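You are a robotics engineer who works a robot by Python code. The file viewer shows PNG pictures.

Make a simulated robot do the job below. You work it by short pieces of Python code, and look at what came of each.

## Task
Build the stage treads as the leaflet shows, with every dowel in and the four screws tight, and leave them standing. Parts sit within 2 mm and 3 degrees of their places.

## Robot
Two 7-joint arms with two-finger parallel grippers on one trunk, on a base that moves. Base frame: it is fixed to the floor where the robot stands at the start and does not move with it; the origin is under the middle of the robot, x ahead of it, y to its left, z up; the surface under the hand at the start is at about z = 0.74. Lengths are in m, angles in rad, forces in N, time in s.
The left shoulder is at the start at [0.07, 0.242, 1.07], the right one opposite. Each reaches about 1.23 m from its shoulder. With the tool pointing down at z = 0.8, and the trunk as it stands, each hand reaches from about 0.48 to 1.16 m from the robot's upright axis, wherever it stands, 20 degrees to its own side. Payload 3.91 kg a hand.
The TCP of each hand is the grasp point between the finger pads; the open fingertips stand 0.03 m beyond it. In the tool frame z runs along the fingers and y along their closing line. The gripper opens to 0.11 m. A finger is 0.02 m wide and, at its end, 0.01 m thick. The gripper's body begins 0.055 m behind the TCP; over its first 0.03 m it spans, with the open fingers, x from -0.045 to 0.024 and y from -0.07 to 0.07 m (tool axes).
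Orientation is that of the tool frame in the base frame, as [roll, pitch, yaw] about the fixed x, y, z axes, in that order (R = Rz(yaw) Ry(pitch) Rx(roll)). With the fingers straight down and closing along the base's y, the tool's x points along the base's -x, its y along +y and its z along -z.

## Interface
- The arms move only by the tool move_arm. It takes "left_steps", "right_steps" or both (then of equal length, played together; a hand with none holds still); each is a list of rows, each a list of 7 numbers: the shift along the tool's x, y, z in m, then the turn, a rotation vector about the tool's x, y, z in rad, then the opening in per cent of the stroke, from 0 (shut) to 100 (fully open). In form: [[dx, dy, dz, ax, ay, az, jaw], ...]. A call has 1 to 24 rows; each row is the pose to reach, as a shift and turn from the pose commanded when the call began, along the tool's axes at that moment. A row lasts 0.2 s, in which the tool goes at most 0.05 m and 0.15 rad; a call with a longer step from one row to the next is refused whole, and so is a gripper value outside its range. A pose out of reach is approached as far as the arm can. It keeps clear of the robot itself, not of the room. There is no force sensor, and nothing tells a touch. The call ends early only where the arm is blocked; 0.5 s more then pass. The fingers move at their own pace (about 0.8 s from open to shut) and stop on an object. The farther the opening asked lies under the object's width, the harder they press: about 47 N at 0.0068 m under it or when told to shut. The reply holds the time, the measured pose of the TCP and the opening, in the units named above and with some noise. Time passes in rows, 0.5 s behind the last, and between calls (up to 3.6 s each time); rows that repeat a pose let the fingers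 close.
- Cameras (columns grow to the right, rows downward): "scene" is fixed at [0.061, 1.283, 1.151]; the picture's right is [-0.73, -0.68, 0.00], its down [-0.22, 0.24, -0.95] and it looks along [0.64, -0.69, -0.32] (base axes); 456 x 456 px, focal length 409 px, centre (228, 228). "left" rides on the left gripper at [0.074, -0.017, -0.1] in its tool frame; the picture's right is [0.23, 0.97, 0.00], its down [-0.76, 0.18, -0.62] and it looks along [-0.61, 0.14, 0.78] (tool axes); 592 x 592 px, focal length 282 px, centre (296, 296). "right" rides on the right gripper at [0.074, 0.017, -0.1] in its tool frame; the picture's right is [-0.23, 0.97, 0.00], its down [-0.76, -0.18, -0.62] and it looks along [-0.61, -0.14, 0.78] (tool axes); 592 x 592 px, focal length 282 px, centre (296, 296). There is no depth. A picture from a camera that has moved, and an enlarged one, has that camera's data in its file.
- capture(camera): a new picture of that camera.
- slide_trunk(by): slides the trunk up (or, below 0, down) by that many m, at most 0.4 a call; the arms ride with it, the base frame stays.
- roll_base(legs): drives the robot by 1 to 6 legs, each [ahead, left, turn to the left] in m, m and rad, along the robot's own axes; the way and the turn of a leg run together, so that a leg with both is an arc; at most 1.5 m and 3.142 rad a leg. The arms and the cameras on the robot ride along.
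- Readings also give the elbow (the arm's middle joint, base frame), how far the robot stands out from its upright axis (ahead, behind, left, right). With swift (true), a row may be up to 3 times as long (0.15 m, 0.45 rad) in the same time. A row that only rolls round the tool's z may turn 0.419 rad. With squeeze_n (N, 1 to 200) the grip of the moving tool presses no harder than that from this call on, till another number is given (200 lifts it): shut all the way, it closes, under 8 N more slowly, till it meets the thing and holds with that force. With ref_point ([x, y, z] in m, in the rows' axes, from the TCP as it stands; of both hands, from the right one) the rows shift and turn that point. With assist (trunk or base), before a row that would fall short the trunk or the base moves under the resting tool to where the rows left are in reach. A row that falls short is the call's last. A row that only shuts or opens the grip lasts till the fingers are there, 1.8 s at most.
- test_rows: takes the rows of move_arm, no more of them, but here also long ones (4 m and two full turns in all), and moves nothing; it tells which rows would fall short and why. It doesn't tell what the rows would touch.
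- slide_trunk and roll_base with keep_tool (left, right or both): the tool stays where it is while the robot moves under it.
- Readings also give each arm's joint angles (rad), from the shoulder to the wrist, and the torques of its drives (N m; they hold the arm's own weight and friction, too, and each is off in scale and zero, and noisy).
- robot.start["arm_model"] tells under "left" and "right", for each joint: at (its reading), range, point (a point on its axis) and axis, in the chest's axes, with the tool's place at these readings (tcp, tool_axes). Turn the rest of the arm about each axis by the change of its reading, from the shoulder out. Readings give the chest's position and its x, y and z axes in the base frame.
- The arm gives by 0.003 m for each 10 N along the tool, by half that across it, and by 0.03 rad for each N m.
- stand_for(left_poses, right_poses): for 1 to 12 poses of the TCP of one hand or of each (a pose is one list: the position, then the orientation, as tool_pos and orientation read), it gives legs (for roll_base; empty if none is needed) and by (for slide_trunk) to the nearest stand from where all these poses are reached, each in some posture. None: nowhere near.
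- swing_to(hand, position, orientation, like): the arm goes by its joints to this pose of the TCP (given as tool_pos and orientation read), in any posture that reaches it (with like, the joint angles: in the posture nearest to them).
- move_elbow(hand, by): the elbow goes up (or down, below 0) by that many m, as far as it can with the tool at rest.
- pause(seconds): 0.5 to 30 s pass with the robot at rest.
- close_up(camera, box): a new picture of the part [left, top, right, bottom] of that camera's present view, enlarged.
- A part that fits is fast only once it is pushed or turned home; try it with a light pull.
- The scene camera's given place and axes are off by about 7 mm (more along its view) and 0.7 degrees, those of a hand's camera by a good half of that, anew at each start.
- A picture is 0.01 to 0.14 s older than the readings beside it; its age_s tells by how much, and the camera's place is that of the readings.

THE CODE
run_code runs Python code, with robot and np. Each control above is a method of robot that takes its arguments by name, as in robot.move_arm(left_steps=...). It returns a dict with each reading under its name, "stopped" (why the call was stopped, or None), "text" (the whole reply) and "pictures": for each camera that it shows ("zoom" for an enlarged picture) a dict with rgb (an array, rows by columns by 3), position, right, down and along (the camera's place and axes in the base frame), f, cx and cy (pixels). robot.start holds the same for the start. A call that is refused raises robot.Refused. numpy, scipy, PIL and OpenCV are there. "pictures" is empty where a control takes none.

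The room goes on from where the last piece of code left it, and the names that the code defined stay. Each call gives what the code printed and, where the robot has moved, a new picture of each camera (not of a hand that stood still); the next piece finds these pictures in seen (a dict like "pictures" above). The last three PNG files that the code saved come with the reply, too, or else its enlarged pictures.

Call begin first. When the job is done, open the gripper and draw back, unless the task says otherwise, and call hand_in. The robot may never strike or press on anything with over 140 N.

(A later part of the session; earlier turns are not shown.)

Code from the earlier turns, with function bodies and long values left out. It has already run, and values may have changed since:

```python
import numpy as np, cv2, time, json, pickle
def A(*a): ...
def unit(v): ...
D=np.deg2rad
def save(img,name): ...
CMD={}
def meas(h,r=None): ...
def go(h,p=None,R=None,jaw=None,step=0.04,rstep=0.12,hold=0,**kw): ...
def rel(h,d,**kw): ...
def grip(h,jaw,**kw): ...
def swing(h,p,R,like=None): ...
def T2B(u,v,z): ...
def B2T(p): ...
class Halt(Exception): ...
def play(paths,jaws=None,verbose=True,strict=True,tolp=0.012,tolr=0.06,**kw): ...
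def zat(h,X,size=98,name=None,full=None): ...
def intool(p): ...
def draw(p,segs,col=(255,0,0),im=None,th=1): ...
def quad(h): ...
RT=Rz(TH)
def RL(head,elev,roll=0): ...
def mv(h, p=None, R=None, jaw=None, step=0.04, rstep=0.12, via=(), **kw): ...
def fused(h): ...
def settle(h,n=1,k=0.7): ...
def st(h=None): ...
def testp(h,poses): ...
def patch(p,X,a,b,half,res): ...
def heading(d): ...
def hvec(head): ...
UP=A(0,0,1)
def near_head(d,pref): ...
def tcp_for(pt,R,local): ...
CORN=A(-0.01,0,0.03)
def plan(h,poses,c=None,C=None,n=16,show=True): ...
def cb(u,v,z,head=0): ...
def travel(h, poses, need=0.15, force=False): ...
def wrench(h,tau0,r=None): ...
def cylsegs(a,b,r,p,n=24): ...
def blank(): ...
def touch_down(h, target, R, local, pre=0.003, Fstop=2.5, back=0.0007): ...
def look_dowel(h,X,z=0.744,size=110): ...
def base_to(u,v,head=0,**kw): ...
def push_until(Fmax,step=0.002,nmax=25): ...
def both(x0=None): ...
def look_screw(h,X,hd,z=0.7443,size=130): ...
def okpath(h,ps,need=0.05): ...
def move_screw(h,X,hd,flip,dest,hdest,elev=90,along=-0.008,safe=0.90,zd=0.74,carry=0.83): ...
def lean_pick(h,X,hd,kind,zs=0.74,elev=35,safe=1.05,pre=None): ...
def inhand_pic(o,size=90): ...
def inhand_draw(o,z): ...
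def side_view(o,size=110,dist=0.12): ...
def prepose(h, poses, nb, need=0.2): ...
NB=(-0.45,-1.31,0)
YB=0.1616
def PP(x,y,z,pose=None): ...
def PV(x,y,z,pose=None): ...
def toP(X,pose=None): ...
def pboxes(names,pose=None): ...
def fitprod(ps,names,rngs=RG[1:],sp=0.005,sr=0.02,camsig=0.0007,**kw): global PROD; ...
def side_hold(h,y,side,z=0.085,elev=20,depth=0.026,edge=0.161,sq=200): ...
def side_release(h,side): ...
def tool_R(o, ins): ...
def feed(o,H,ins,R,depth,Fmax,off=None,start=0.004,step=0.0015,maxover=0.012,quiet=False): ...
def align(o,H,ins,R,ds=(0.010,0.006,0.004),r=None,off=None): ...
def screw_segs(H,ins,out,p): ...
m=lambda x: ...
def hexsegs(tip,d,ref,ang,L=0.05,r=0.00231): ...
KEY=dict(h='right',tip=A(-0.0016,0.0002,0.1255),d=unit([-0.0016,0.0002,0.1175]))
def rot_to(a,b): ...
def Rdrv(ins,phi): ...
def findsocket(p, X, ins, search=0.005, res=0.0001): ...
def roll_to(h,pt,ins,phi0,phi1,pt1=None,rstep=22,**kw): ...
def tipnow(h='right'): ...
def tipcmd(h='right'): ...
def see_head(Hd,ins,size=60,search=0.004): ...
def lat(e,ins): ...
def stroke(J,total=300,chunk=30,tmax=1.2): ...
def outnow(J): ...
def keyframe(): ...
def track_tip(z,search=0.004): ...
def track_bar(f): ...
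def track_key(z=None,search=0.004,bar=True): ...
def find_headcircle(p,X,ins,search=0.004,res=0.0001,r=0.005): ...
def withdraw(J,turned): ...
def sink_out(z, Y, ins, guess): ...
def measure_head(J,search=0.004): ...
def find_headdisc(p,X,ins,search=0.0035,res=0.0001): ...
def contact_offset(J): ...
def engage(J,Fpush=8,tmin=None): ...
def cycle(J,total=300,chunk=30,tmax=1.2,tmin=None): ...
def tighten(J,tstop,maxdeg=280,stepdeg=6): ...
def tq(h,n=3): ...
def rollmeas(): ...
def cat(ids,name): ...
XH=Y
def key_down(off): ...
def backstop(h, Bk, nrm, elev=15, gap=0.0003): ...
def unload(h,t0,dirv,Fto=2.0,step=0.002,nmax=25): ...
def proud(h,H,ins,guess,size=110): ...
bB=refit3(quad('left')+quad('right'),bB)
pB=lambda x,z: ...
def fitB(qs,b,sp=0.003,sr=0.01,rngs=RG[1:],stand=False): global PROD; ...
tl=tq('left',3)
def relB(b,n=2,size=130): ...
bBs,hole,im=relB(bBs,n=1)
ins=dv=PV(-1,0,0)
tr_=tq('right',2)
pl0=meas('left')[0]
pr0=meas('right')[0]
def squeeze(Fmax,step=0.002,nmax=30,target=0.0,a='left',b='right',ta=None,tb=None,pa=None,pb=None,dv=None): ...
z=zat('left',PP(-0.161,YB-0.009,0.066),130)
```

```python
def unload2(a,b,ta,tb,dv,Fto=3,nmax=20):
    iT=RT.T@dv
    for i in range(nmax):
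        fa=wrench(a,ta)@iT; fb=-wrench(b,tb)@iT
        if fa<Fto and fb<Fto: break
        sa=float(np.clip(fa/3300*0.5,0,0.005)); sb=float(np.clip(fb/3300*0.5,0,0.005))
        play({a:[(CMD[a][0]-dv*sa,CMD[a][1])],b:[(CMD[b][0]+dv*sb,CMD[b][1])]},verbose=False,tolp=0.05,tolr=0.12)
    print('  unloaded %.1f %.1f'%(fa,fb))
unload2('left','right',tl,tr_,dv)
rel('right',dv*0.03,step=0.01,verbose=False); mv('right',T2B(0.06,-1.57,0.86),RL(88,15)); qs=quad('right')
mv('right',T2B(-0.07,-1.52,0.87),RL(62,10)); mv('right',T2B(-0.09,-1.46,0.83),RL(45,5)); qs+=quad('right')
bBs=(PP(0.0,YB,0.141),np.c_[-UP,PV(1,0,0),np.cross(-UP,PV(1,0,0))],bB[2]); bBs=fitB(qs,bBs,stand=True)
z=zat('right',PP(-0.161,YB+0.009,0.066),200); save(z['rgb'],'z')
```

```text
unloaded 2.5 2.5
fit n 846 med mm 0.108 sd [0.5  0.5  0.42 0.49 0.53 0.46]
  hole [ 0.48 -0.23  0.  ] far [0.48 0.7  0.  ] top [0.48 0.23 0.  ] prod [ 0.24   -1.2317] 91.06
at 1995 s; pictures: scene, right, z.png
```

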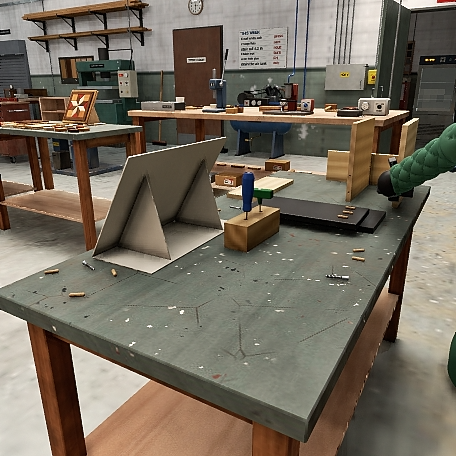

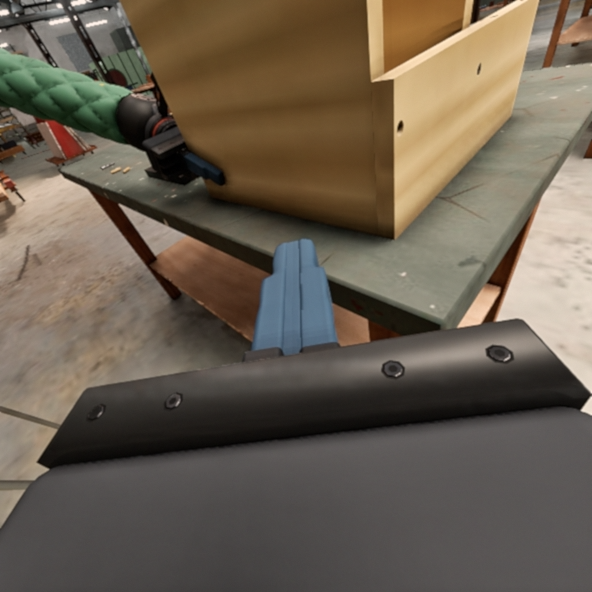

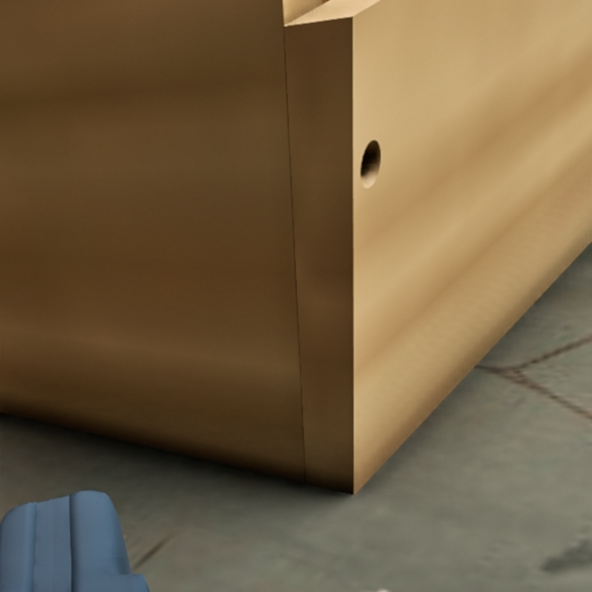

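```python
grip('left',45,hold=2); rel('left',PV(1,0,0)*0.10+UP*0.03,step=0.02,verbose=False); mv('left',CMD['left'][0]+UP*0.1+PV(1,0,0)*0.02)
fitprod(quad('left')+quad('right'),'ABL')
mv('left',T2B(0.12,-0.88,1.17),RL(-75,35))
mv('right',T2B(-0.03,-1.62,0.95),RL(65,15)); mv('right',T2B(0.08,-1.72,1.2),RL(60,35))
base_to(-0.47,-0.55,0); st()
X=T2B(0.0847,-0.4183,0.7443); R=RL(16,35); hd=16
pl=[(A(X[0],X[1],1.05)-hvec(hd)*0.03,R),(tcp_for(X+UP*0.06-hvec(hd)*0.03,R,CORN),R),(tcp_for(X,R,CORN),R)]
for bu,bv in((-0.47,-0.62),(-0.6,-0.55),(-0.7,-0.45)): print(bu,bv); plan('right',pl,**cb(bu,bv,1.31))
blank()
```

```text
prod moved [-0.1  0.2] 0.02 at [ 0.2399 -1.2315] 91.08
base [-0.468 -0.555  0.559]
left T [ 0.1016 -0.1174  1.1718] z [ 0.21 -0.79 -0.57] x [ 0.14 -0.56  0.82] w 0.0498 q [ 1.08  1.64 -1.18  2.13 -0.74  0.9  -1.18] elb [-0.4   0.23  1.34]
right T [ 0.0667 -0.9565  1.2012] z [ 0.41  0.71 -0.58] x [0.28 0.5  0.82] w 0.0 q [-0.73  1.3   0.83  2.33  1.97 -0.93  2.53] elb [-0.45 -1.32  1.22]
t 2013.8 base [-0.468 -0.555  0.559] chest z 1.3218
-0.47 -0.62
  m 0.28 [ 1.55  0.11 -1.9   2.24  0.45 -1.67 -1.19] -> [ 0.97  0.19 -1.93  1.9  -0.11 -1.49 -1.39] low 1.00
  m 0.18 [ 0.68  0.12 -1.26  2.24 -0.13 -1.83 -2.12] -> [ 0.41  0.24 -1.36  1.9  -0.41 -1.33 -1.97] low 9.00
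  m 0.15 [ 0.04 -0.25 -0.86  2.24  2.58  1.54  0.27] -> [-0.07 -0.01 -0.86  1.9   2.56  1.05  0.63] low 9.00
-0.6 -0.55
  m 0.37 [ 1.11  0.38 -1.46  2.14  0.24 -1.55 -1.79] -> [ 0.78  0.37 -1.56  1.81 -0.15 -1.21 -1.73] low 9.00
  m 0.05 [ 0.19 -0.23 -0.59  2.14  2.81  1.49  0.16] -> [ 0.06  0.   -0.67  1.81  2.79  0.98  0.47] low 9.00
  m -1.00 [ 1.64  0.31 -1.97  2.14 -2.71  1.37  1.85] ->  low 9.00
-0.7 -0.45
  m 0.45 [ 1.09  0.57 -1.35  2.06  0.32 -1.32 -1.94] -> [ 0.79  0.5  -1.44  1.73 -0.06 -0.99 -1.83] low 9.00
  m 0.03 [ 0.24 -0.35 -0.24  2.06 -0.2  -1.41  2.97] -> [ 0.04 -0.26 -0.19  1.73 -0.12 -0.87  2.97] low 9.00
  m -1.00 [ 1.41  0.58 -1.71  2.06 -2.76  1.22  1.48] ->  low 9.00
at 2014 s; pictures: scene, right, left
```

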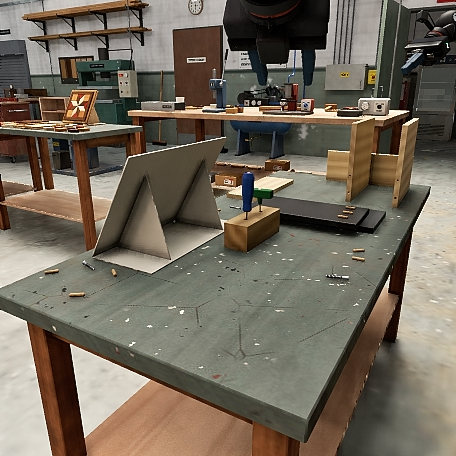

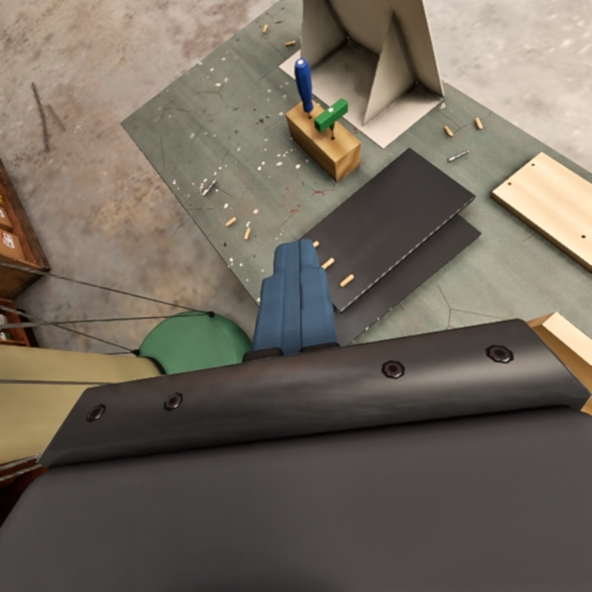

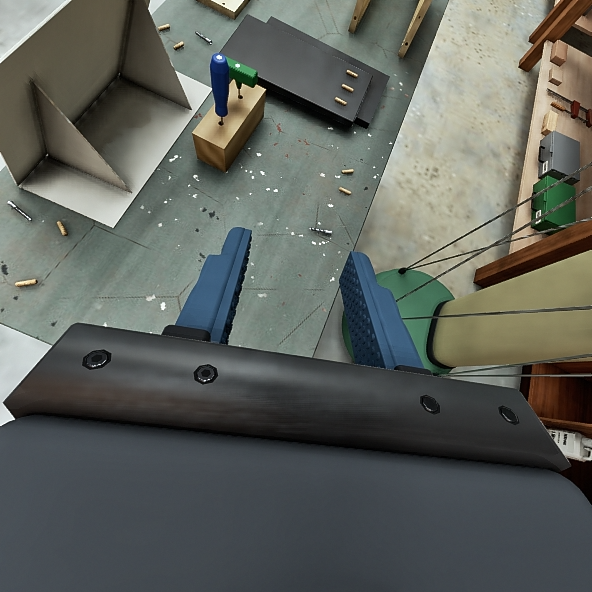

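```python
base_to(-0.62,-0.45,0)
mv('right',T2B(0.05,-0.62,1.2),RL(50,35))
oo=plan('right',[(T2B(0.05,-0.5,1.15),RL(16,35))]+pl)
swing('right',T2B(0.05,-0.5,1.15),RL(16,35),like=oo[0][1]); mv('right',T2B(0.05,-0.5,1.15),RL(16,35))
o=lean_pick('right',X,16,'screw')
mv('right',CMD['right'][0]+UP*0.12)
o['tip']=o['tip']+o['d']*0.0025-A(np.cos(D(35)),0,-np.sin(D(35)))*0.0007
z=inhand_pic(o,120); save(np.hstack([inhand_draw(o,z),cv2.resize(o['im'],(592,592))]),'z'); st()
```

```text
base [-0.622 -0.445  0.445]
  m 0.17 [ 1.28  0.78 -1.41  2.34  0.47 -1.39 -1.84] -> [ 0.78  0.56 -1.54  1.87 -0.15 -1.09 -1.72] low 9.00
  m 0.03 [ 0.29 -0.27 -0.21  2.34 -0.12 -1.72  2.97] -> [-0.11 -0.25 -0.22  1.87 -0.13 -0.85  2.97] low 9.00
  m -1.00 [ 1.43  0.79 -1.57  2.34 -2.65  1.34  1.4 ] -> [ 1.38  0.61 -1.73  2.22 -2.83  1.34  1.55] low 1.23
  screw at [ 0.0742 -0.4249  0.7443] 21.0 touch 0.2 w 0.0088 ax 9.3
left T [-0.0508 -0.0085  1.1701] z [ 0.21 -0.79 -0.57] x [ 0.14 -0.56  0.82] w 0.0498 q [ 1.16  1.64 -1.26  2.14 -0.75  0.91 -1.17] elb [-0.55  0.34  1.33]
right T [ 0.0496 -0.4359  0.9356] z [ 0.76  0.29 -0.58] x [0.54 0.21 0.82] w 0.0088 q [ 1.07  0.67 -1.62  2.16  0.1  -1.2  -1.74] elb [-0.15 -0.99  1.11]
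t 2046.0 base [-0.621 -0.445  0.388] chest z 1.3219
at 2046 s; pictures: scene, right, left, z.png
```

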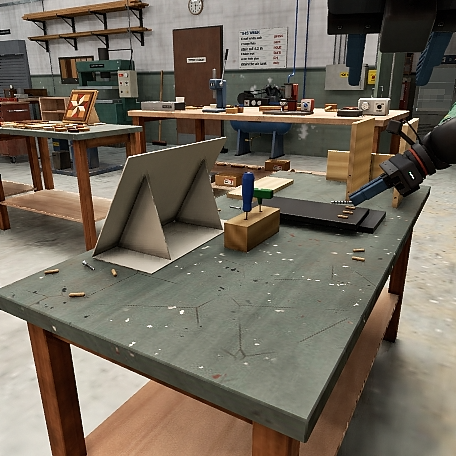

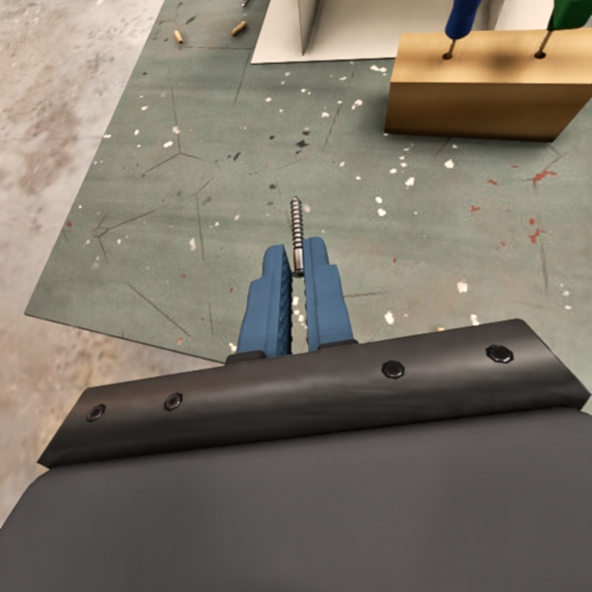

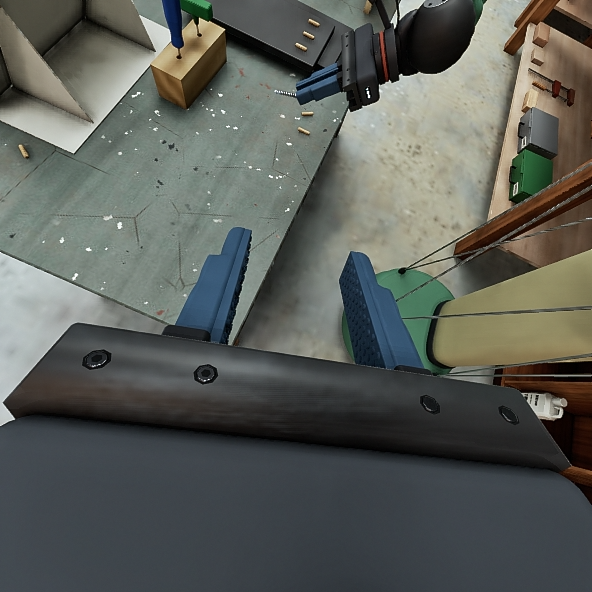

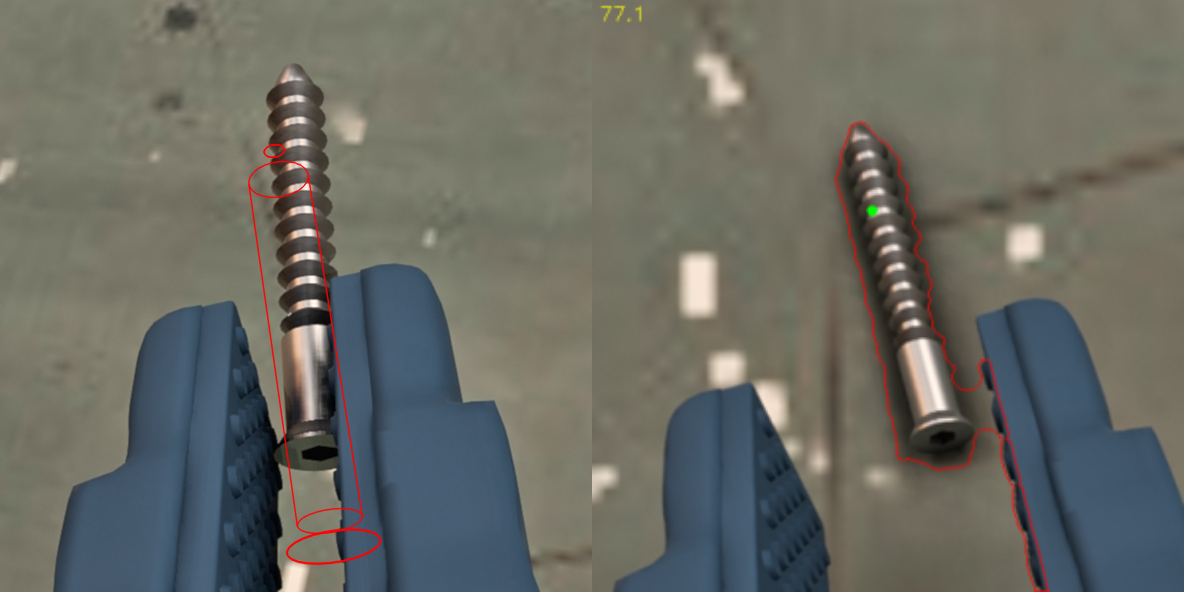

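```python
def findscrew(p,X,hd,z=0.7443,half=0.045,res=0.0002):
    X=np.array([X[0],X[1],z]); a,b=-RT[:,1],RT[:,0]
    im=patch(p,X,a,b,half,res); f=cv2.GaussianBlur(np.log(im.astype(np.float32).mean(2)+15),(0,0),1.0)
    g=np.hypot(cv2.Sobel(f,cv2.CV_32F,1,0),cv2.Sobel(f,cv2.CV_32F,0,1))/8
    fi=cv2.GaussianBlur(im.astype(np.float32),(0,0),1.0); blue=((fi[...,2]-fi[...,0])/(fi.sum(2)+20)>0.12).astype(np.uint8)
    blue=cv2.dilate(cv2.morphologyEx(blue,cv2.MORPH_OPEN,np.ones((7,7),np.uint8)),np.ones((19,19),np.uint8))
    m=((g>0.045)&(blue==0)).astype(np.uint8); m=cv2.morphologyEx(m,cv2.MORPH_CLOSE,cv2.getStructuringElement(cv2.MORPH_ELLIPSE,(17,17))); m=cv2.morphologyEx(m,cv2.MORPH_OPEN,cv2.getStructuringElement(cv2.MORPH_ELLIPSE,(9,9)))
    n,lab,stt,ce=cv2.connectedComponentsWithStats(m); c=(m.shape[0]-1)/2
    cand=[i for i in range(1,n) if 200<stt[i,4]*res*res*1e6<700]
    if not cand: save(np.hstack([im,np.dstack([m*255]*3)]),'noscrew'); raise Halt('no screw')
    i=min(cand,key=lambda i:np.hypot(*(ce[i]-c))); yy,xx=np.nonzero(lab==i); Q=np.c_[xx,yy].astype(float); m0=Q.mean(0)
    w,V=np.linalg.eigh(np.cov((Q-m0).T)); d=V[:,1]
    if (a*d[0]-b*d[1])@hvec(hd)<0: d=-d
    t=(Q-m0)@d; mid=m0+d*(t.max()-0.0255/res)
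    Y=X+a*(mid[0]-c)*res-b*(mid[1]-c)*res; dv=a*d[0]-b*d[1]
    cv2.drawContours(im,cv2.findContours((lab==i).astype(np.uint8),0,1)[0],-1,(255,0,0),1); cv2.circle(im,tuple(int(x) for x in mid+d*0.025/res),4,(0,255,0),-1)
    cv2.putText(im,'%.1f'%(np.ptp(t)*res*1000),(5,15),0,0.5,(255,255,0),1)
    if not 0.047<np.ptp(t)*res<0.060: save(im,'noscrew'); raise Halt('screw length %.1f'%(np.ptp(t)*res*1000))
    return Y,dv,cv2.resize(im,(300,300),interpolation=cv2.INTER_AREA)
R=CMD['right'][1]; G=T2B(0.066,-0.428,0.74)
mv('right',tcp_for(G+UP*0.016,R,CORN),R); settle('right'); dz=touch_down('right',G,R,CORN); print(dz)
grip('right',14,hold=3); grip('right',26,hold=1); go('right',CMD['right'][0]+UP*0.012-hvec(21)*0.02,step=0.008); mv('right',tcp_for(G+UP*0.04-hvec(21)*0.03,R,CORN),R)
Y,dv,im=look_screw('right',X,16,size=150); print(B2T(Y),heading(dv)); save(im,'z')
```

```text
0.0008917422171039665
[ 0.0859 -0.4202  0.7443] 16.322140693049526
at 2056 s; pictures: scene, right, z.png
```

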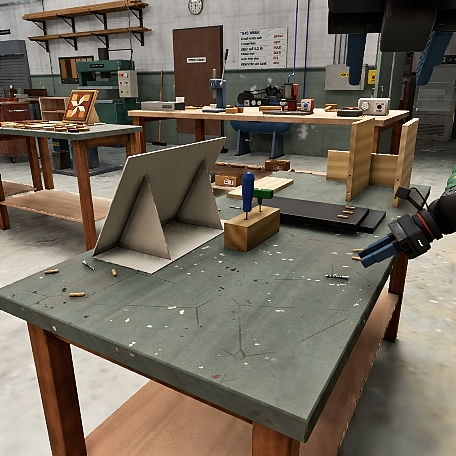

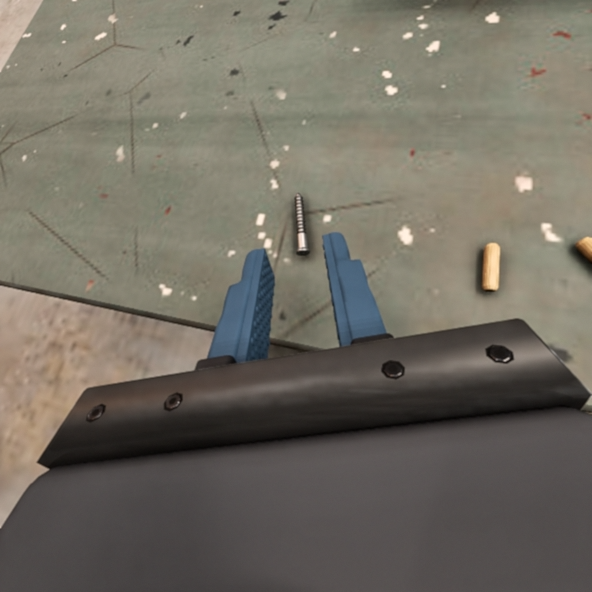

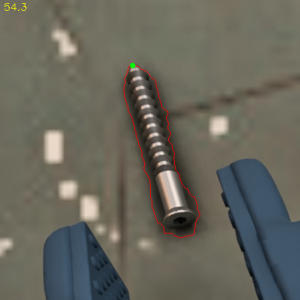

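```python
def lean_pick(h,X,hd,kind,zs=0.74,elev=35,safe=1.05,pre=None,direct=False,back=None):
    r=0.004 if kind=='dowel' else 0.0043; X=A(X[0],X[1],zs+r); R=RL(hd,elev); back=back or (0.0078 if kind=='dowel' else 0.0115)
    ps=[(pre if pre is not None else A(X[0],X[1],safe)-hvec(hd)*0.03,R),(tcp_for(X+UP*0.06-hvec(hd)*0.03,R,CORN),R),(tcp_for(X,R,CORN),R)]
    if not direct: travel(h,ps,need=0.1); mv(h,*ps[1],jaw=26)
    look=(lambda X: look_dowel(h,X,zs+r)) if kind=='dowel' else (lambda X: look_screw(h,X,hd,zs+r,size=150))
    mv(h,tcp_for(X+UP*0.035-hvec(hd)*0.048,R,CORN),R,jaw=26)
    Y,dv,im=look(X); hd=near_head(dv,hd); R=RL(hd,elev)
    if kind=='dowel': Y=Y-hvec(hd)*0.0018
    G=A(Y[0],Y[1],zs)-hvec(hd)*back
    mv(h,tcp_for(G+UP*0.014,R,CORN),R,jaw=22); settle(h); go(h,tcp_for(G+UP*0.006,R,CORN),R); settle(h,k=0.6); dz=touch_down(h,G,R,CORN,pre=0.002)
    P,Rm=fused(h); ax=(Y-(P+Rm@CORN))@hvec(hd)
    grip(h,0,squeeze_n=12,hold=3); w=grip(h,0,squeeze_n=200,hold=1); print('  %s at'%kind,np.round(B2T(Y),4),round(hd,1),'touch',round(dz*1000,1),'w',w,'ax',round(ax*1000,1))
    if w<0.004: raise Halt('missed')
    rel(h,UP*0.05,step=0.012,verbose=False)
    fw=A(np.sin(D(elev)),0,np.cos(D(elev))); up=A(np.cos(D(elev)),0,-np.sin(D(elev)))
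    if kind=='dowel': d=fw; tip=CORN+up*0.0043+fw*(ax+0.015)
    else: d=unit(fw-up*0.035); tip=CORN+up*(0.0044-0.035*0.025+0.0003-0.0007)+fw*(ax+0.025)
    return dict(h=h,kind=kind,tip=tip,d=d,im=im,L=0.03 if kind=='dowel' else 0.05)
o=lean_pick('right',Y,16.3,'screw',direct=True)
mv('right',CMD['right'][0]+UP*0.12)
z=inhand_pic(o,120); save(np.hstack([inhand_draw(o,z),cv2.resize(o['im'],(592,592))]),'z')
```

```text
screw at [ 0.0857 -0.4197  0.7443] 16.1 touch -1.0 w 0.0056 ax 11.3
at 2067 s; pictures: scene, right, z.png
```

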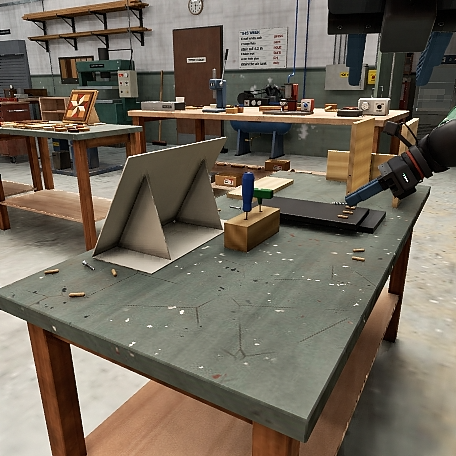

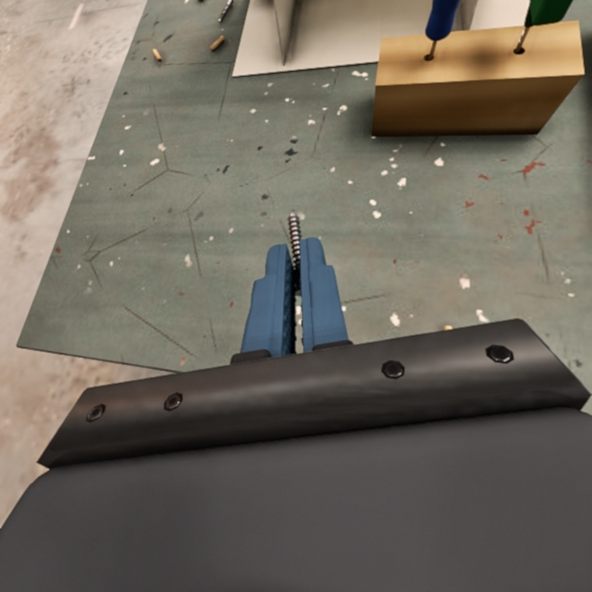

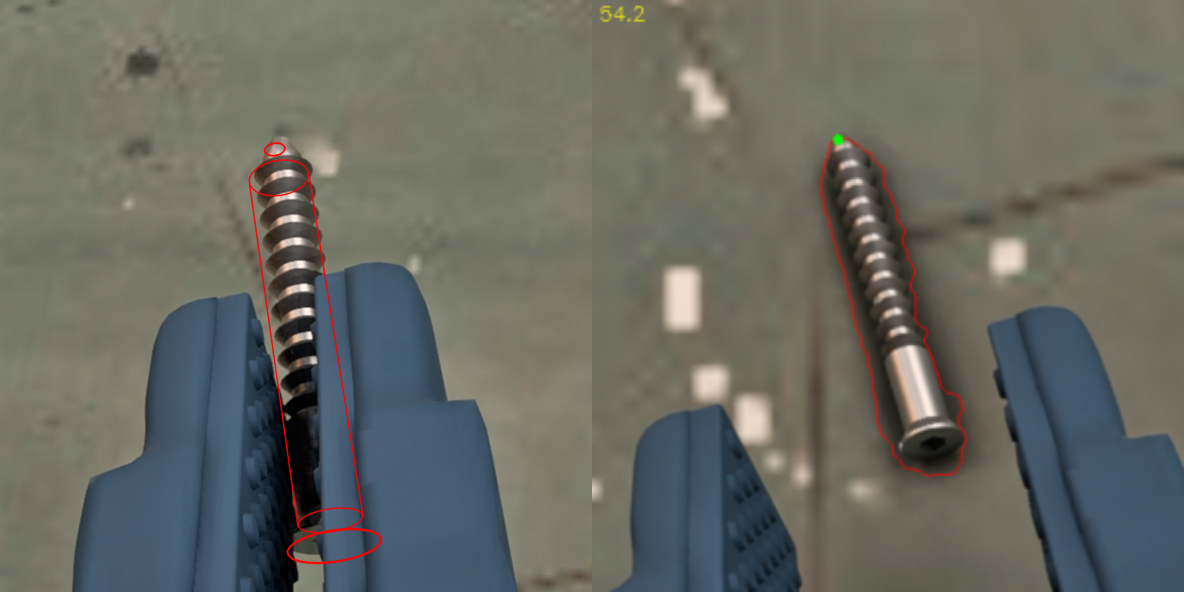

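```python
o['tip']=o['tip']+A(0,0.0006,0)+o['d']*0.0005
ins=PV(1,0,0); H=PP(-0.179,YB,0.098); R=tool_R(o,ins)
pr=[(T2B(0.10,-1.68,1.2),RL(80,35)),(tcp_for(H-ins*0.12+UP*0.06,R,o['tip']),R),(tcp_for(H+ins*0.02,R,o['tip']),R)]
mv('right',T2B(0.03,-0.55,1.15),RL(20,35))
print(prepose('right',pr,NB)); st('right')
base_to(-0.46,-0.55,0); base_to(*NB); print(okpath('right',pr[1:],0.1),testp('right',pr[1:]))
mv('right',*pr[1]); fitprod(quad('left')+quad('right'),'ABL')
z=inhand_pic(o,120); save(inhand_draw(o,z),'z'); st()
```

```text
swung, margin 0.29 every row is in reach
swing
right T [-0.0696 -0.812   1.199 ] z [ 0.13  0.81 -0.57] x [0.1  0.57 0.82] w 0.0055 q [ 0.15  1.76 -0.28  2.23  2.56 -0.81  1.88] elb [-0.52 -1.22  1.42]
t 2083.7 base [-0.621 -0.445  0.388] chest z 1.3225
base [-0.458 -0.55   0.674]
base [-0.45  -1.309  0.789]
True every row is in reach
  prod moved [0.5 0.6] 0.01 at [ 0.2404 -1.231 ] 91.08
left T [ 0.1183 -0.8716  1.1718] z [ 0.22 -0.79 -0.57] x [ 0.14 -0.56  0.82] w 0.0498 q [ 1.04  1.64 -1.15  2.13 -0.73  0.9  -1.19] elb [-0.38 -0.53  1.34]
right T [ 0.0836 -1.5899  0.9178] z [-0.02  0.84 -0.54] x [-0.01  0.54  0.84] w 0.0055 q [ 0.07  1.15 -0.47  2.1   1.95 -0.96  1.88] elb [-0.32 -2.04  1.09]
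t 2094.0 base [-0.45  -1.309  0.789] chest z 1.3238
at 2094 s; pictures: scene, right, left, z.png
```

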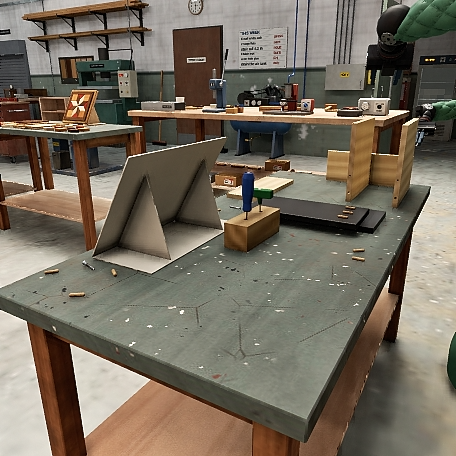

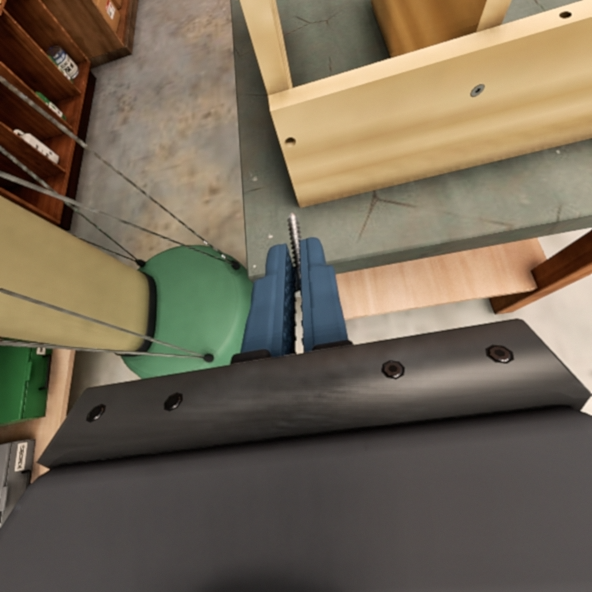

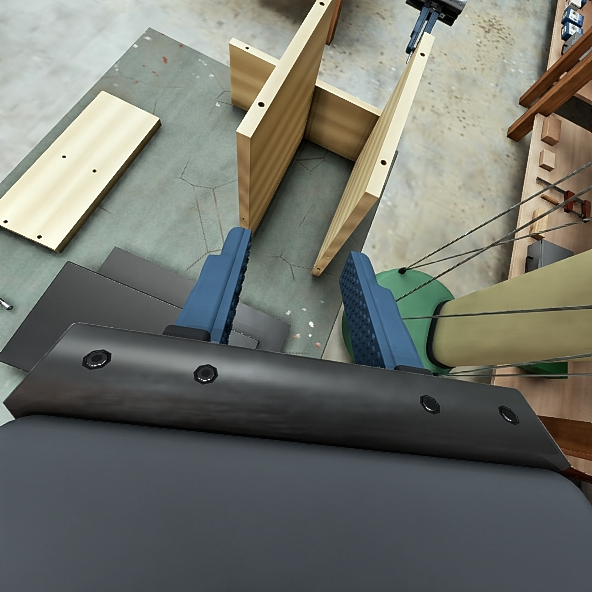

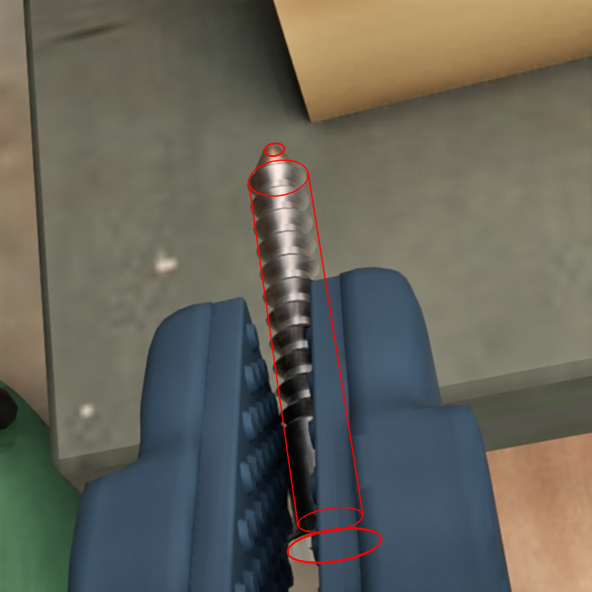

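```python
ins=PV(1,0,0); H=PP(-0.179,YB,0.098); R=tool_R(o,ins)
mv('right',tcp_for(H-ins*0.03,R,o['tip']),R); settle('right')
off,z=align(o,H,ins,R,ds=(0.016,0.012,0.009,0.007),r=0.0055)
im=draw(z,cylsegs(H,H+ins*1e-6,0.0055,z),(0,255,0),im=inhand_draw(o,intool(z)))
dep,f,off,t0=feed(o,H,ins,R,0.0235,5,off=off,step=0.0015)
z=zat('right',H,110); save(np.hstack([im,inhand_draw(o,intool(z))]),'z')
```

```text
align 0.016 0.59 [0. 0. 0.] [1.03 0.02 0.52]
  align 0.012 0.59 [0. 0. 0.] [-0.3  -0.01  0.29]
  align 0.009 0.56 [0. 0. 0.] [0.03 0.   0.25]
  align 0.007 0.57 [0. 0. 0.] [ 1.27  0.02 -0.  ]
  feed -2.5:-1.4/-0N/1 -1.0:-0.6/1N/1 0.5:2.4/-0N/1 2.0:3.8/0N/2 3.5:4.5/0N/1 5.0:7.5/3N/1 6.5:8.1/2N/1 8.0:9.7/0N/1 9.5:10.9/-1N/3 11.0:12.2/2N/0 12.5:13.8/2N/1 14.0:15.9/-0N/0 15.5:17.0/2N/1 17.0:18.3/2N/1 18.5:20.0/4N/2 20.0:20.2/7N/1
at 2107 s; pictures: scene, right, z.png
```

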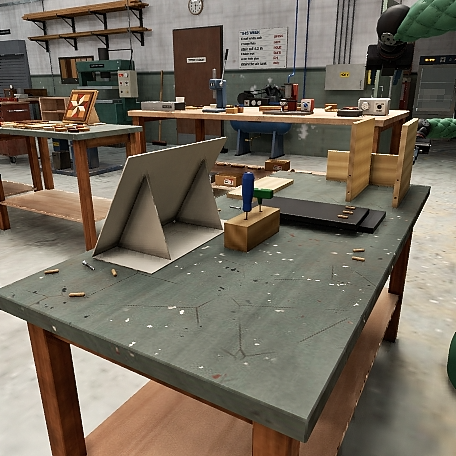

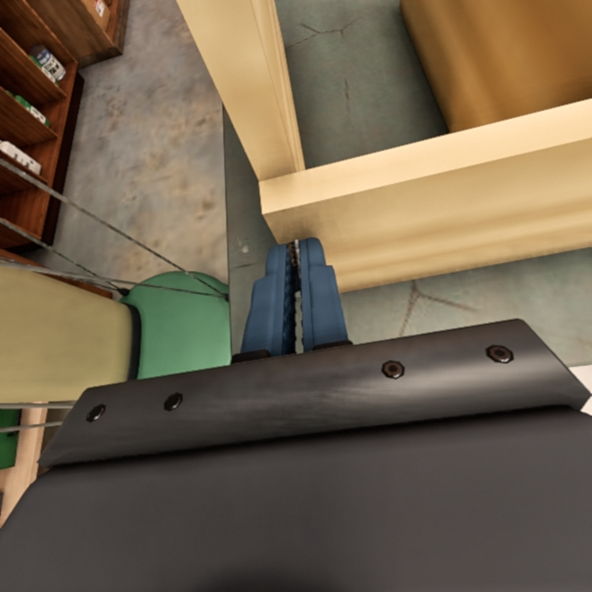

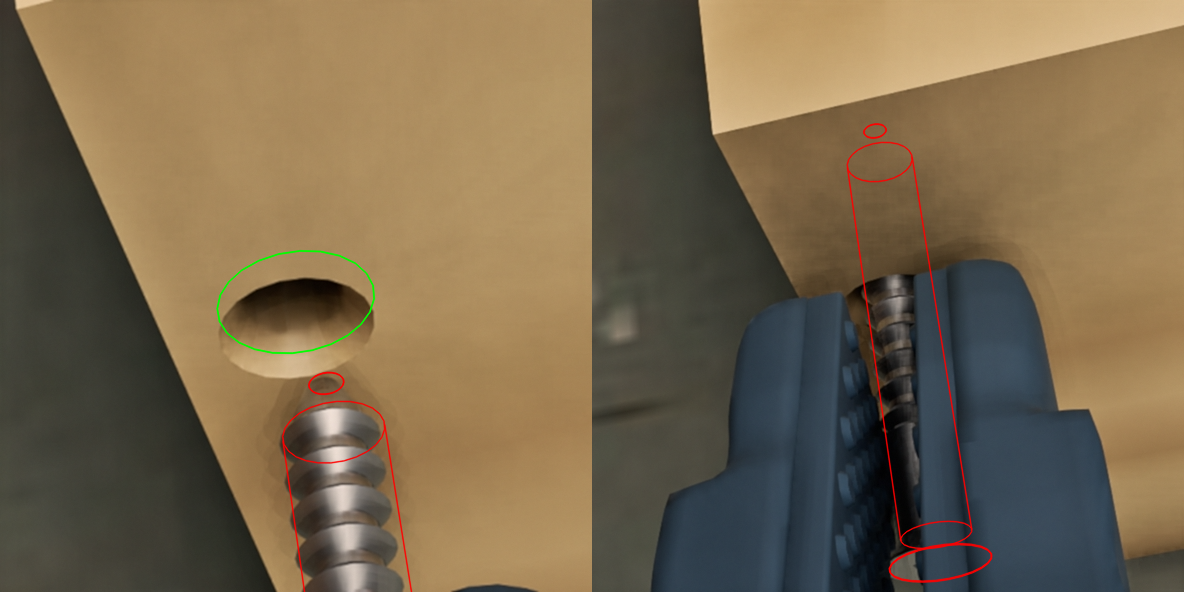

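```python
rel('right',-ins*0.0008,verbose=False)
grip('right',14,hold=3); grip('right',28,hold=1); go('right',CMD['right'][0]+UP*0.014-ins*0.022,step=0.008); mv('right',CMD['right'][0]+UP*0.02-ins*0.02)
fitprod(quad('left')+quad('right'),'ABL'); H=PP(-0.179,YB,0.098); ins=PV(1,0,0)
z=zat('right',H-ins*0.015,130); save(draw(z,screw_segs(H,ins,0.0295,z)),'z')
```

```text
off right [0.0021 0.0036 0.0028] [-0.0016  0.0028  0.0028]
off right [0.002  0.004  0.0027] [-0.0057  0.003   0.0034]
  prod moved [-0.2 -0.4] 0.04 at [ 0.2402 -1.2314] 91.12
at 2112 s; pictures: scene, right, z.png
```

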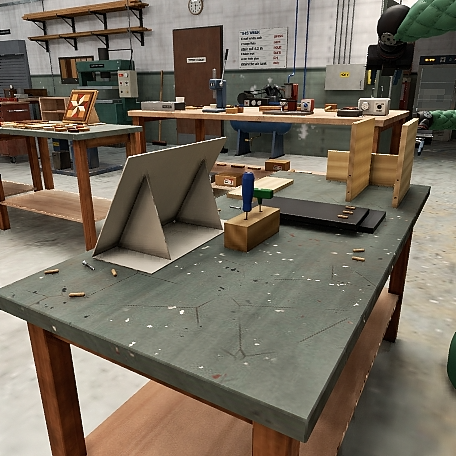

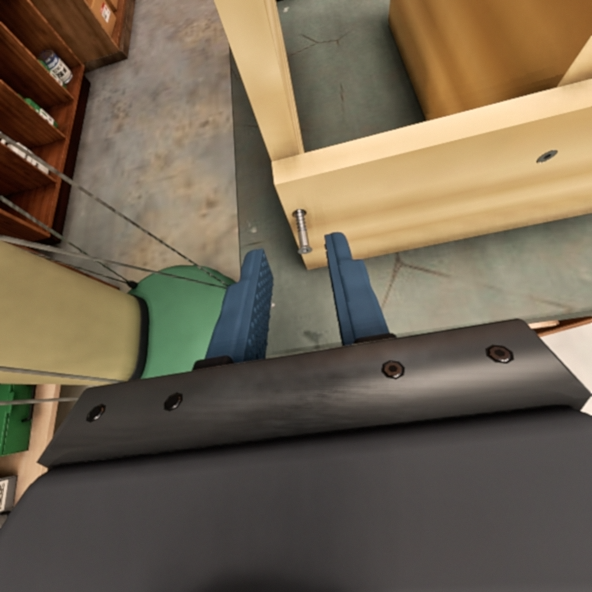

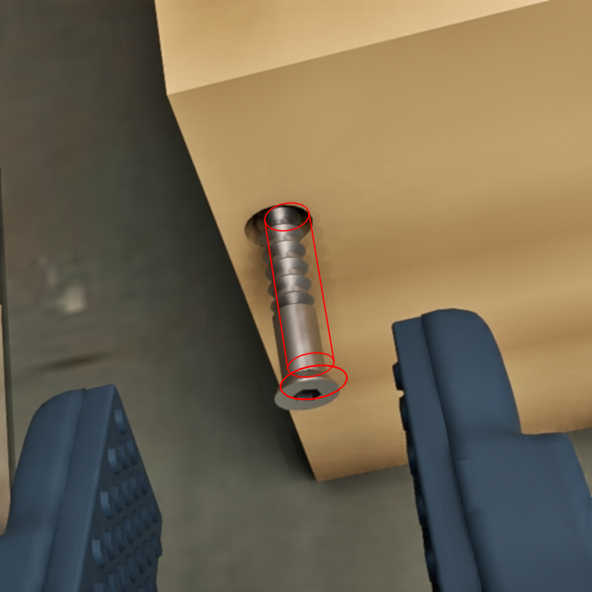

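```python
def goto_key():
    mv('right',T2B(0.10,-1.62,1.05),RL(90,40)); mv('right',T2B(0.17,-1.58,1.22),RL(90,75)); mv('right',T2B(0.2,-1.50,1.22),RL(90,90),jaw=95)
    base_to(-0.477,-0.446,0)
def look_key():
    X=T2B(0.3595,-0.5935,0.8746); z=zat('right',X,170); im=patch(z,X,-RT[:,1],RT[:,0],0.05,0.0002); f=cv2.GaussianBlur(im.astype(np.float32),(0,0),1.0); c=(f.shape[0]-1)/2
    gr=(f[...,1]>1.5*f[...,0]+5)&(f[...,1]>1.3*f[...,2]); gr=cv2.morphologyEx(gr.astype(np.uint8),cv2.MORPH_OPEN,np.ones((5,5),np.uint8))
    n,lab,stt,ce=cv2.connectedComponentsWithStats(gr); i=1+np.argmax(stt[1:,4]); cn=cv2.findContours((lab==i).astype(np.uint8),0,1)[0][0]
    full=np.zeros_like(gr); cv2.fillPoly(full,[cn],1); hole=cv2.morphologyEx(((full>0)&(lab!=i)).astype(np.uint8),cv2.MORPH_OPEN,np.ones((9,9),np.uint8))
    yy,xx=np.nonzero(hole); Y=X-RT[:,1]*(xx.mean()-c)*0.0002-RT[:,0]*(yy.mean()-c)*0.0002
    bx=cv2.boxPoints(cv2.minAreaRect(cn)); e=max([bx[1]-bx[0],bx[2]-bx[1]],key=np.linalg.norm); hd=near_head(-RT[:,1]*e[0]-RT[:,0]*e[1],0)
    cv2.polylines(im,[bx.astype(np.int32)],True,(255,0,0),1); cv2.circle(im,(int(xx.mean()),int(yy.mean())),3,(255,0,0),-1)
    return Y,hd,im
def pick_key():
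    R=RL(90,90); ps=[(T2B(0.3595,-0.5935,1.08),R),(T2B(0.3595,-0.5935,0.871),R)]
    if not okpath('right',ps): raise Halt('path')
    mv('right',*ps[0],jaw=95); mv('right',T2B(0.3595,-0.5935,0.94),R)
    Y,hd,im=look_key(); print('key',np.round(B2T(Y),4),round(hd,1)); return Y,hd,im
goto_key(); Y,hd,im=pick_key(); save(im,'z'); st('right')
```

```text
base [-0.48  -0.447  0.96 ]
key [ 0.3626 -0.5888  0.8746] 0.5
right T [ 0.3604 -0.5922  0.9401] z [ 0.  0. -1.] x [0. 1. 0.] w 0.1037 q [ 1.25  0.64 -1.45  1.59  1.31 -1.49  2.52] elb [ 0.04 -0.98  1.18]
t 2129.0 base [-0.48  -0.448  0.96 ] chest z 1.3192
at 2129 s; pictures: scene, right, left, z.png
```

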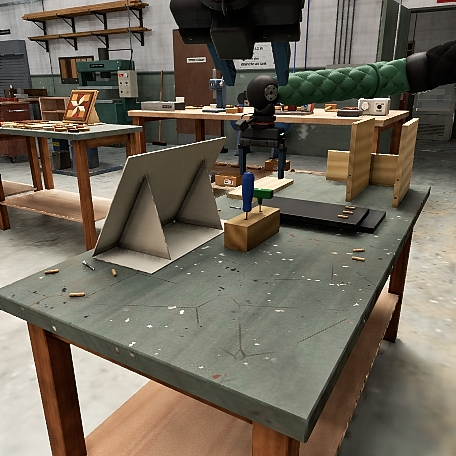

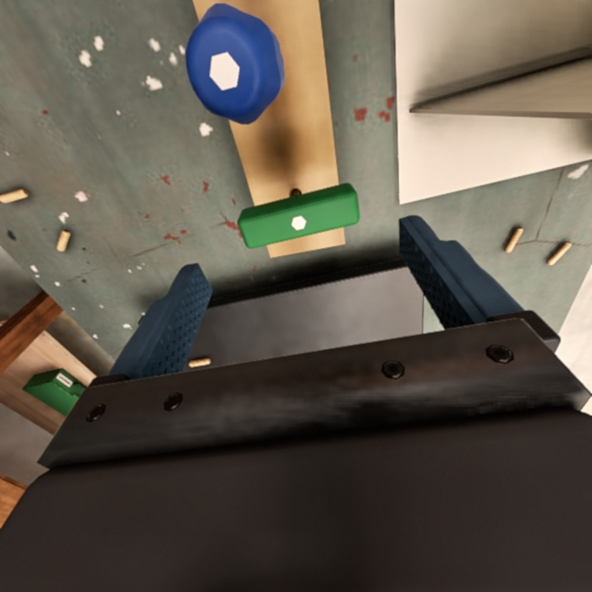

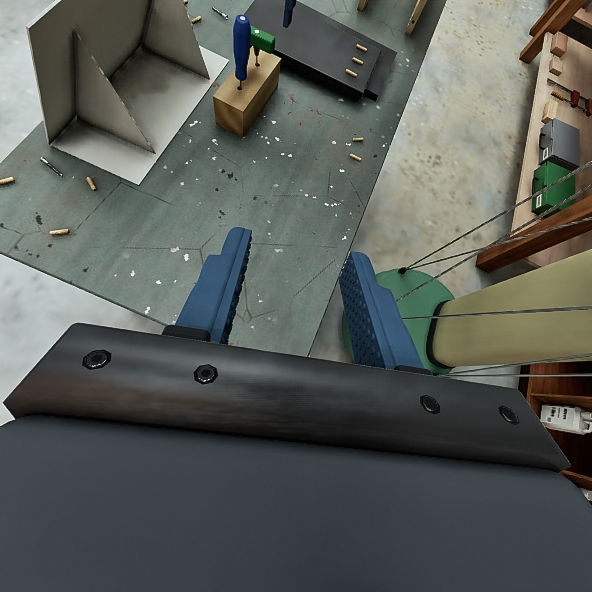

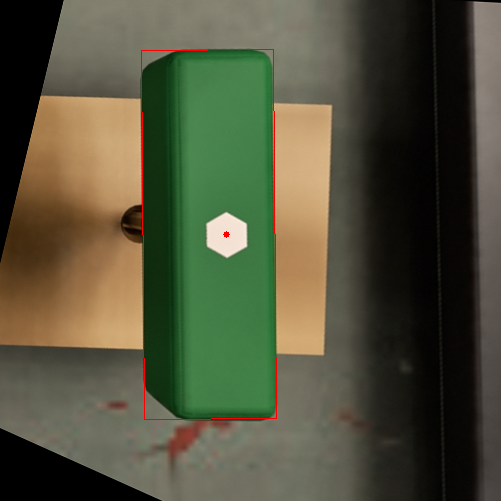

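```python
def grab_key(Y,hd):
    hole=A(XH[0],XH[1],0.785); dk=unit(hole-Y); R=RL(90+hd,90); R=rot_to(R[:,2],dk)@R; P=Y+dk*0.0035
    mv('right',P-dk*0.045,R,jaw=88); settle('right'); go('right',P,R,step=0.012); settle('right',k=0.5)
    grip('right',0,squeeze_n=10,hold=4); w=grip('right',0,squeeze_n=200,hold=2); print('w',w)
    go('right',P+UP*0.02-lat(dk,UP)*0.015,R,step=0.005,verbose=False); go('right',P+UP*0.075-lat(dk,UP)*0.03,R,step=0.01,verbose=False); mv('right',P+UP*0.22,R)
    KEY['top']=A(0,0,KEY['ztop']); KEY['d']=A(0,0,1.); KEY['tip']=KEY['top']+KEY['d']*KEY['len']
    sc,z=track_key(search=0.006); sc,z=track_key(search=0.003); print(sc,np.round(KEY['tip']*1000,1),np.round(KEY['top']*1000,1))
    return draw(intool(z),hexsegs(KEY['tip'],KEY['d'],A(0,1,0),0,L=0.03))
print(KEY); im=grab_key(Y,hd); save(im,'z')
```

```text
{'h': 'right', 'tip': array([0.0069, 0.0009, 0.1251]), 'd': array([0.0525, 0.0055, 0.9986]), 'ztop': -0.0035, 'top': array([ 0.0002,  0.0002, -0.0035]), 'len': 0.1288}
w 0.0751
0.9412519931793213 [  1.9   0.3 125.3] [ 0.3  0.1 -3.5]
at 2140 s; pictures: scene, right, z.png
```

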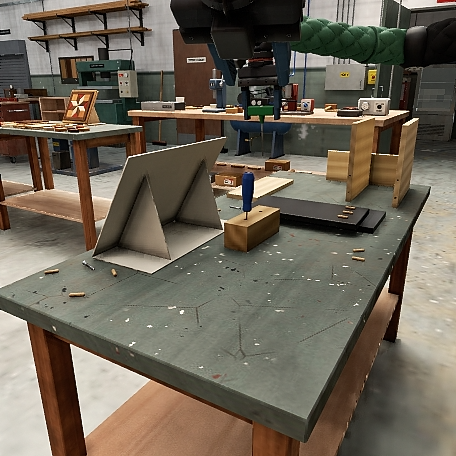

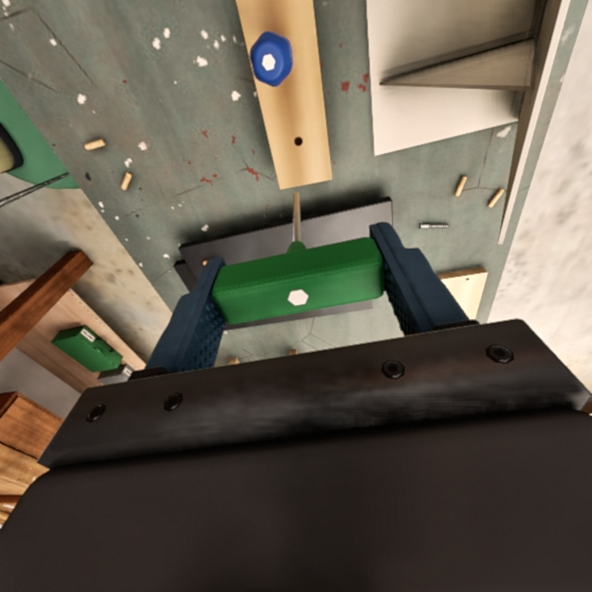

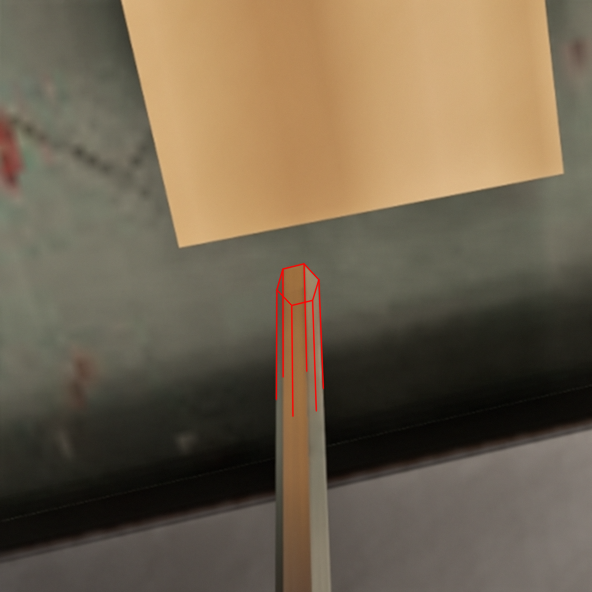

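```python
def back_to_work(u):
    mv('right',T2B(0.2,-0.62,1.23),RL(90,90)); base_to(*NB)
    ps=[(T2B(0.15,-1.58,1.22),RL(90,90)),(T2B(0.15,-1.64,1.12),RL(90,45)),(T2B(u,-1.66,0.95),RL(90,0)),(T2B(u,-1.62,0.84),RL(90,0))]
    print(okpath('right',ps),testp('right',ps))
    for p,R in ps: mv('right',p,R)
back_to_work(0.085)
mv('left',PP(0.161+0.11,YB,0.21),RL(heading(PV(-1,0,0)),20),jaw=45)
fitprod(quad('left')+quad('right'),'ABL'); side_hold('left',YB,1,z=0.095)
fitprod(quad('left')+quad('right'),'ABL'); st()
ins=PV(1,0,0); H=PP(-0.179,YB,0.098)
for ph in(85,-90,-180,-264):
    seq=np.linspace(0,ph,8); pp=[(tcp_for(H-ins*0.05,Rdrv(ins,a),KEY['tip']),Rdrv(ins,a)) for a in seq]; print(ph,testp('right',pp)[:150])
blank()
```

```text
base [-0.453 -1.298  0.502]
True every row is in reach
  prod moved [-0.7  0.6] -0.05 at [ 0.2394 -1.2307] 91.07
  hold 0.018 [-0.4  0.3  0.5]
  prod moved [-0.  -0.8] 0.11 at [ 0.2394 -1.2315] 91.18
left T [ 0.075  -1.0984  0.8355] z [ 0.02 -0.94 -0.34] x [ 0.01 -0.34  0.94] w 0.018 q [ 0.74  1.15 -1.46  2.   -0.59  0.55 -1.83] elb [-0.21 -0.57  1.13]
right T [ 0.0863 -1.6209  0.8407] z [-0.    1.    0.01] x [-0.   -0.01  1.  ] w 0.0751 q [-0.08  0.94 -0.36  1.77  2.52 -1.2   1.3 ] elb [-0.37 -1.97  0.99]
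t 2171.1 base [-0.453 -1.298  0.502] chest z 1.3192
85 every row is in reach
-90 every row is in reach
-180 every row is in reach
-264 right hand would fall short: row 6, 7, 8 (row 6: joint 5, 7 at its end (1 is at the shoulder); short by 0.001 m and 0.995 rad; another posture of the
at 2171 s; pictures: scene, right, left
```

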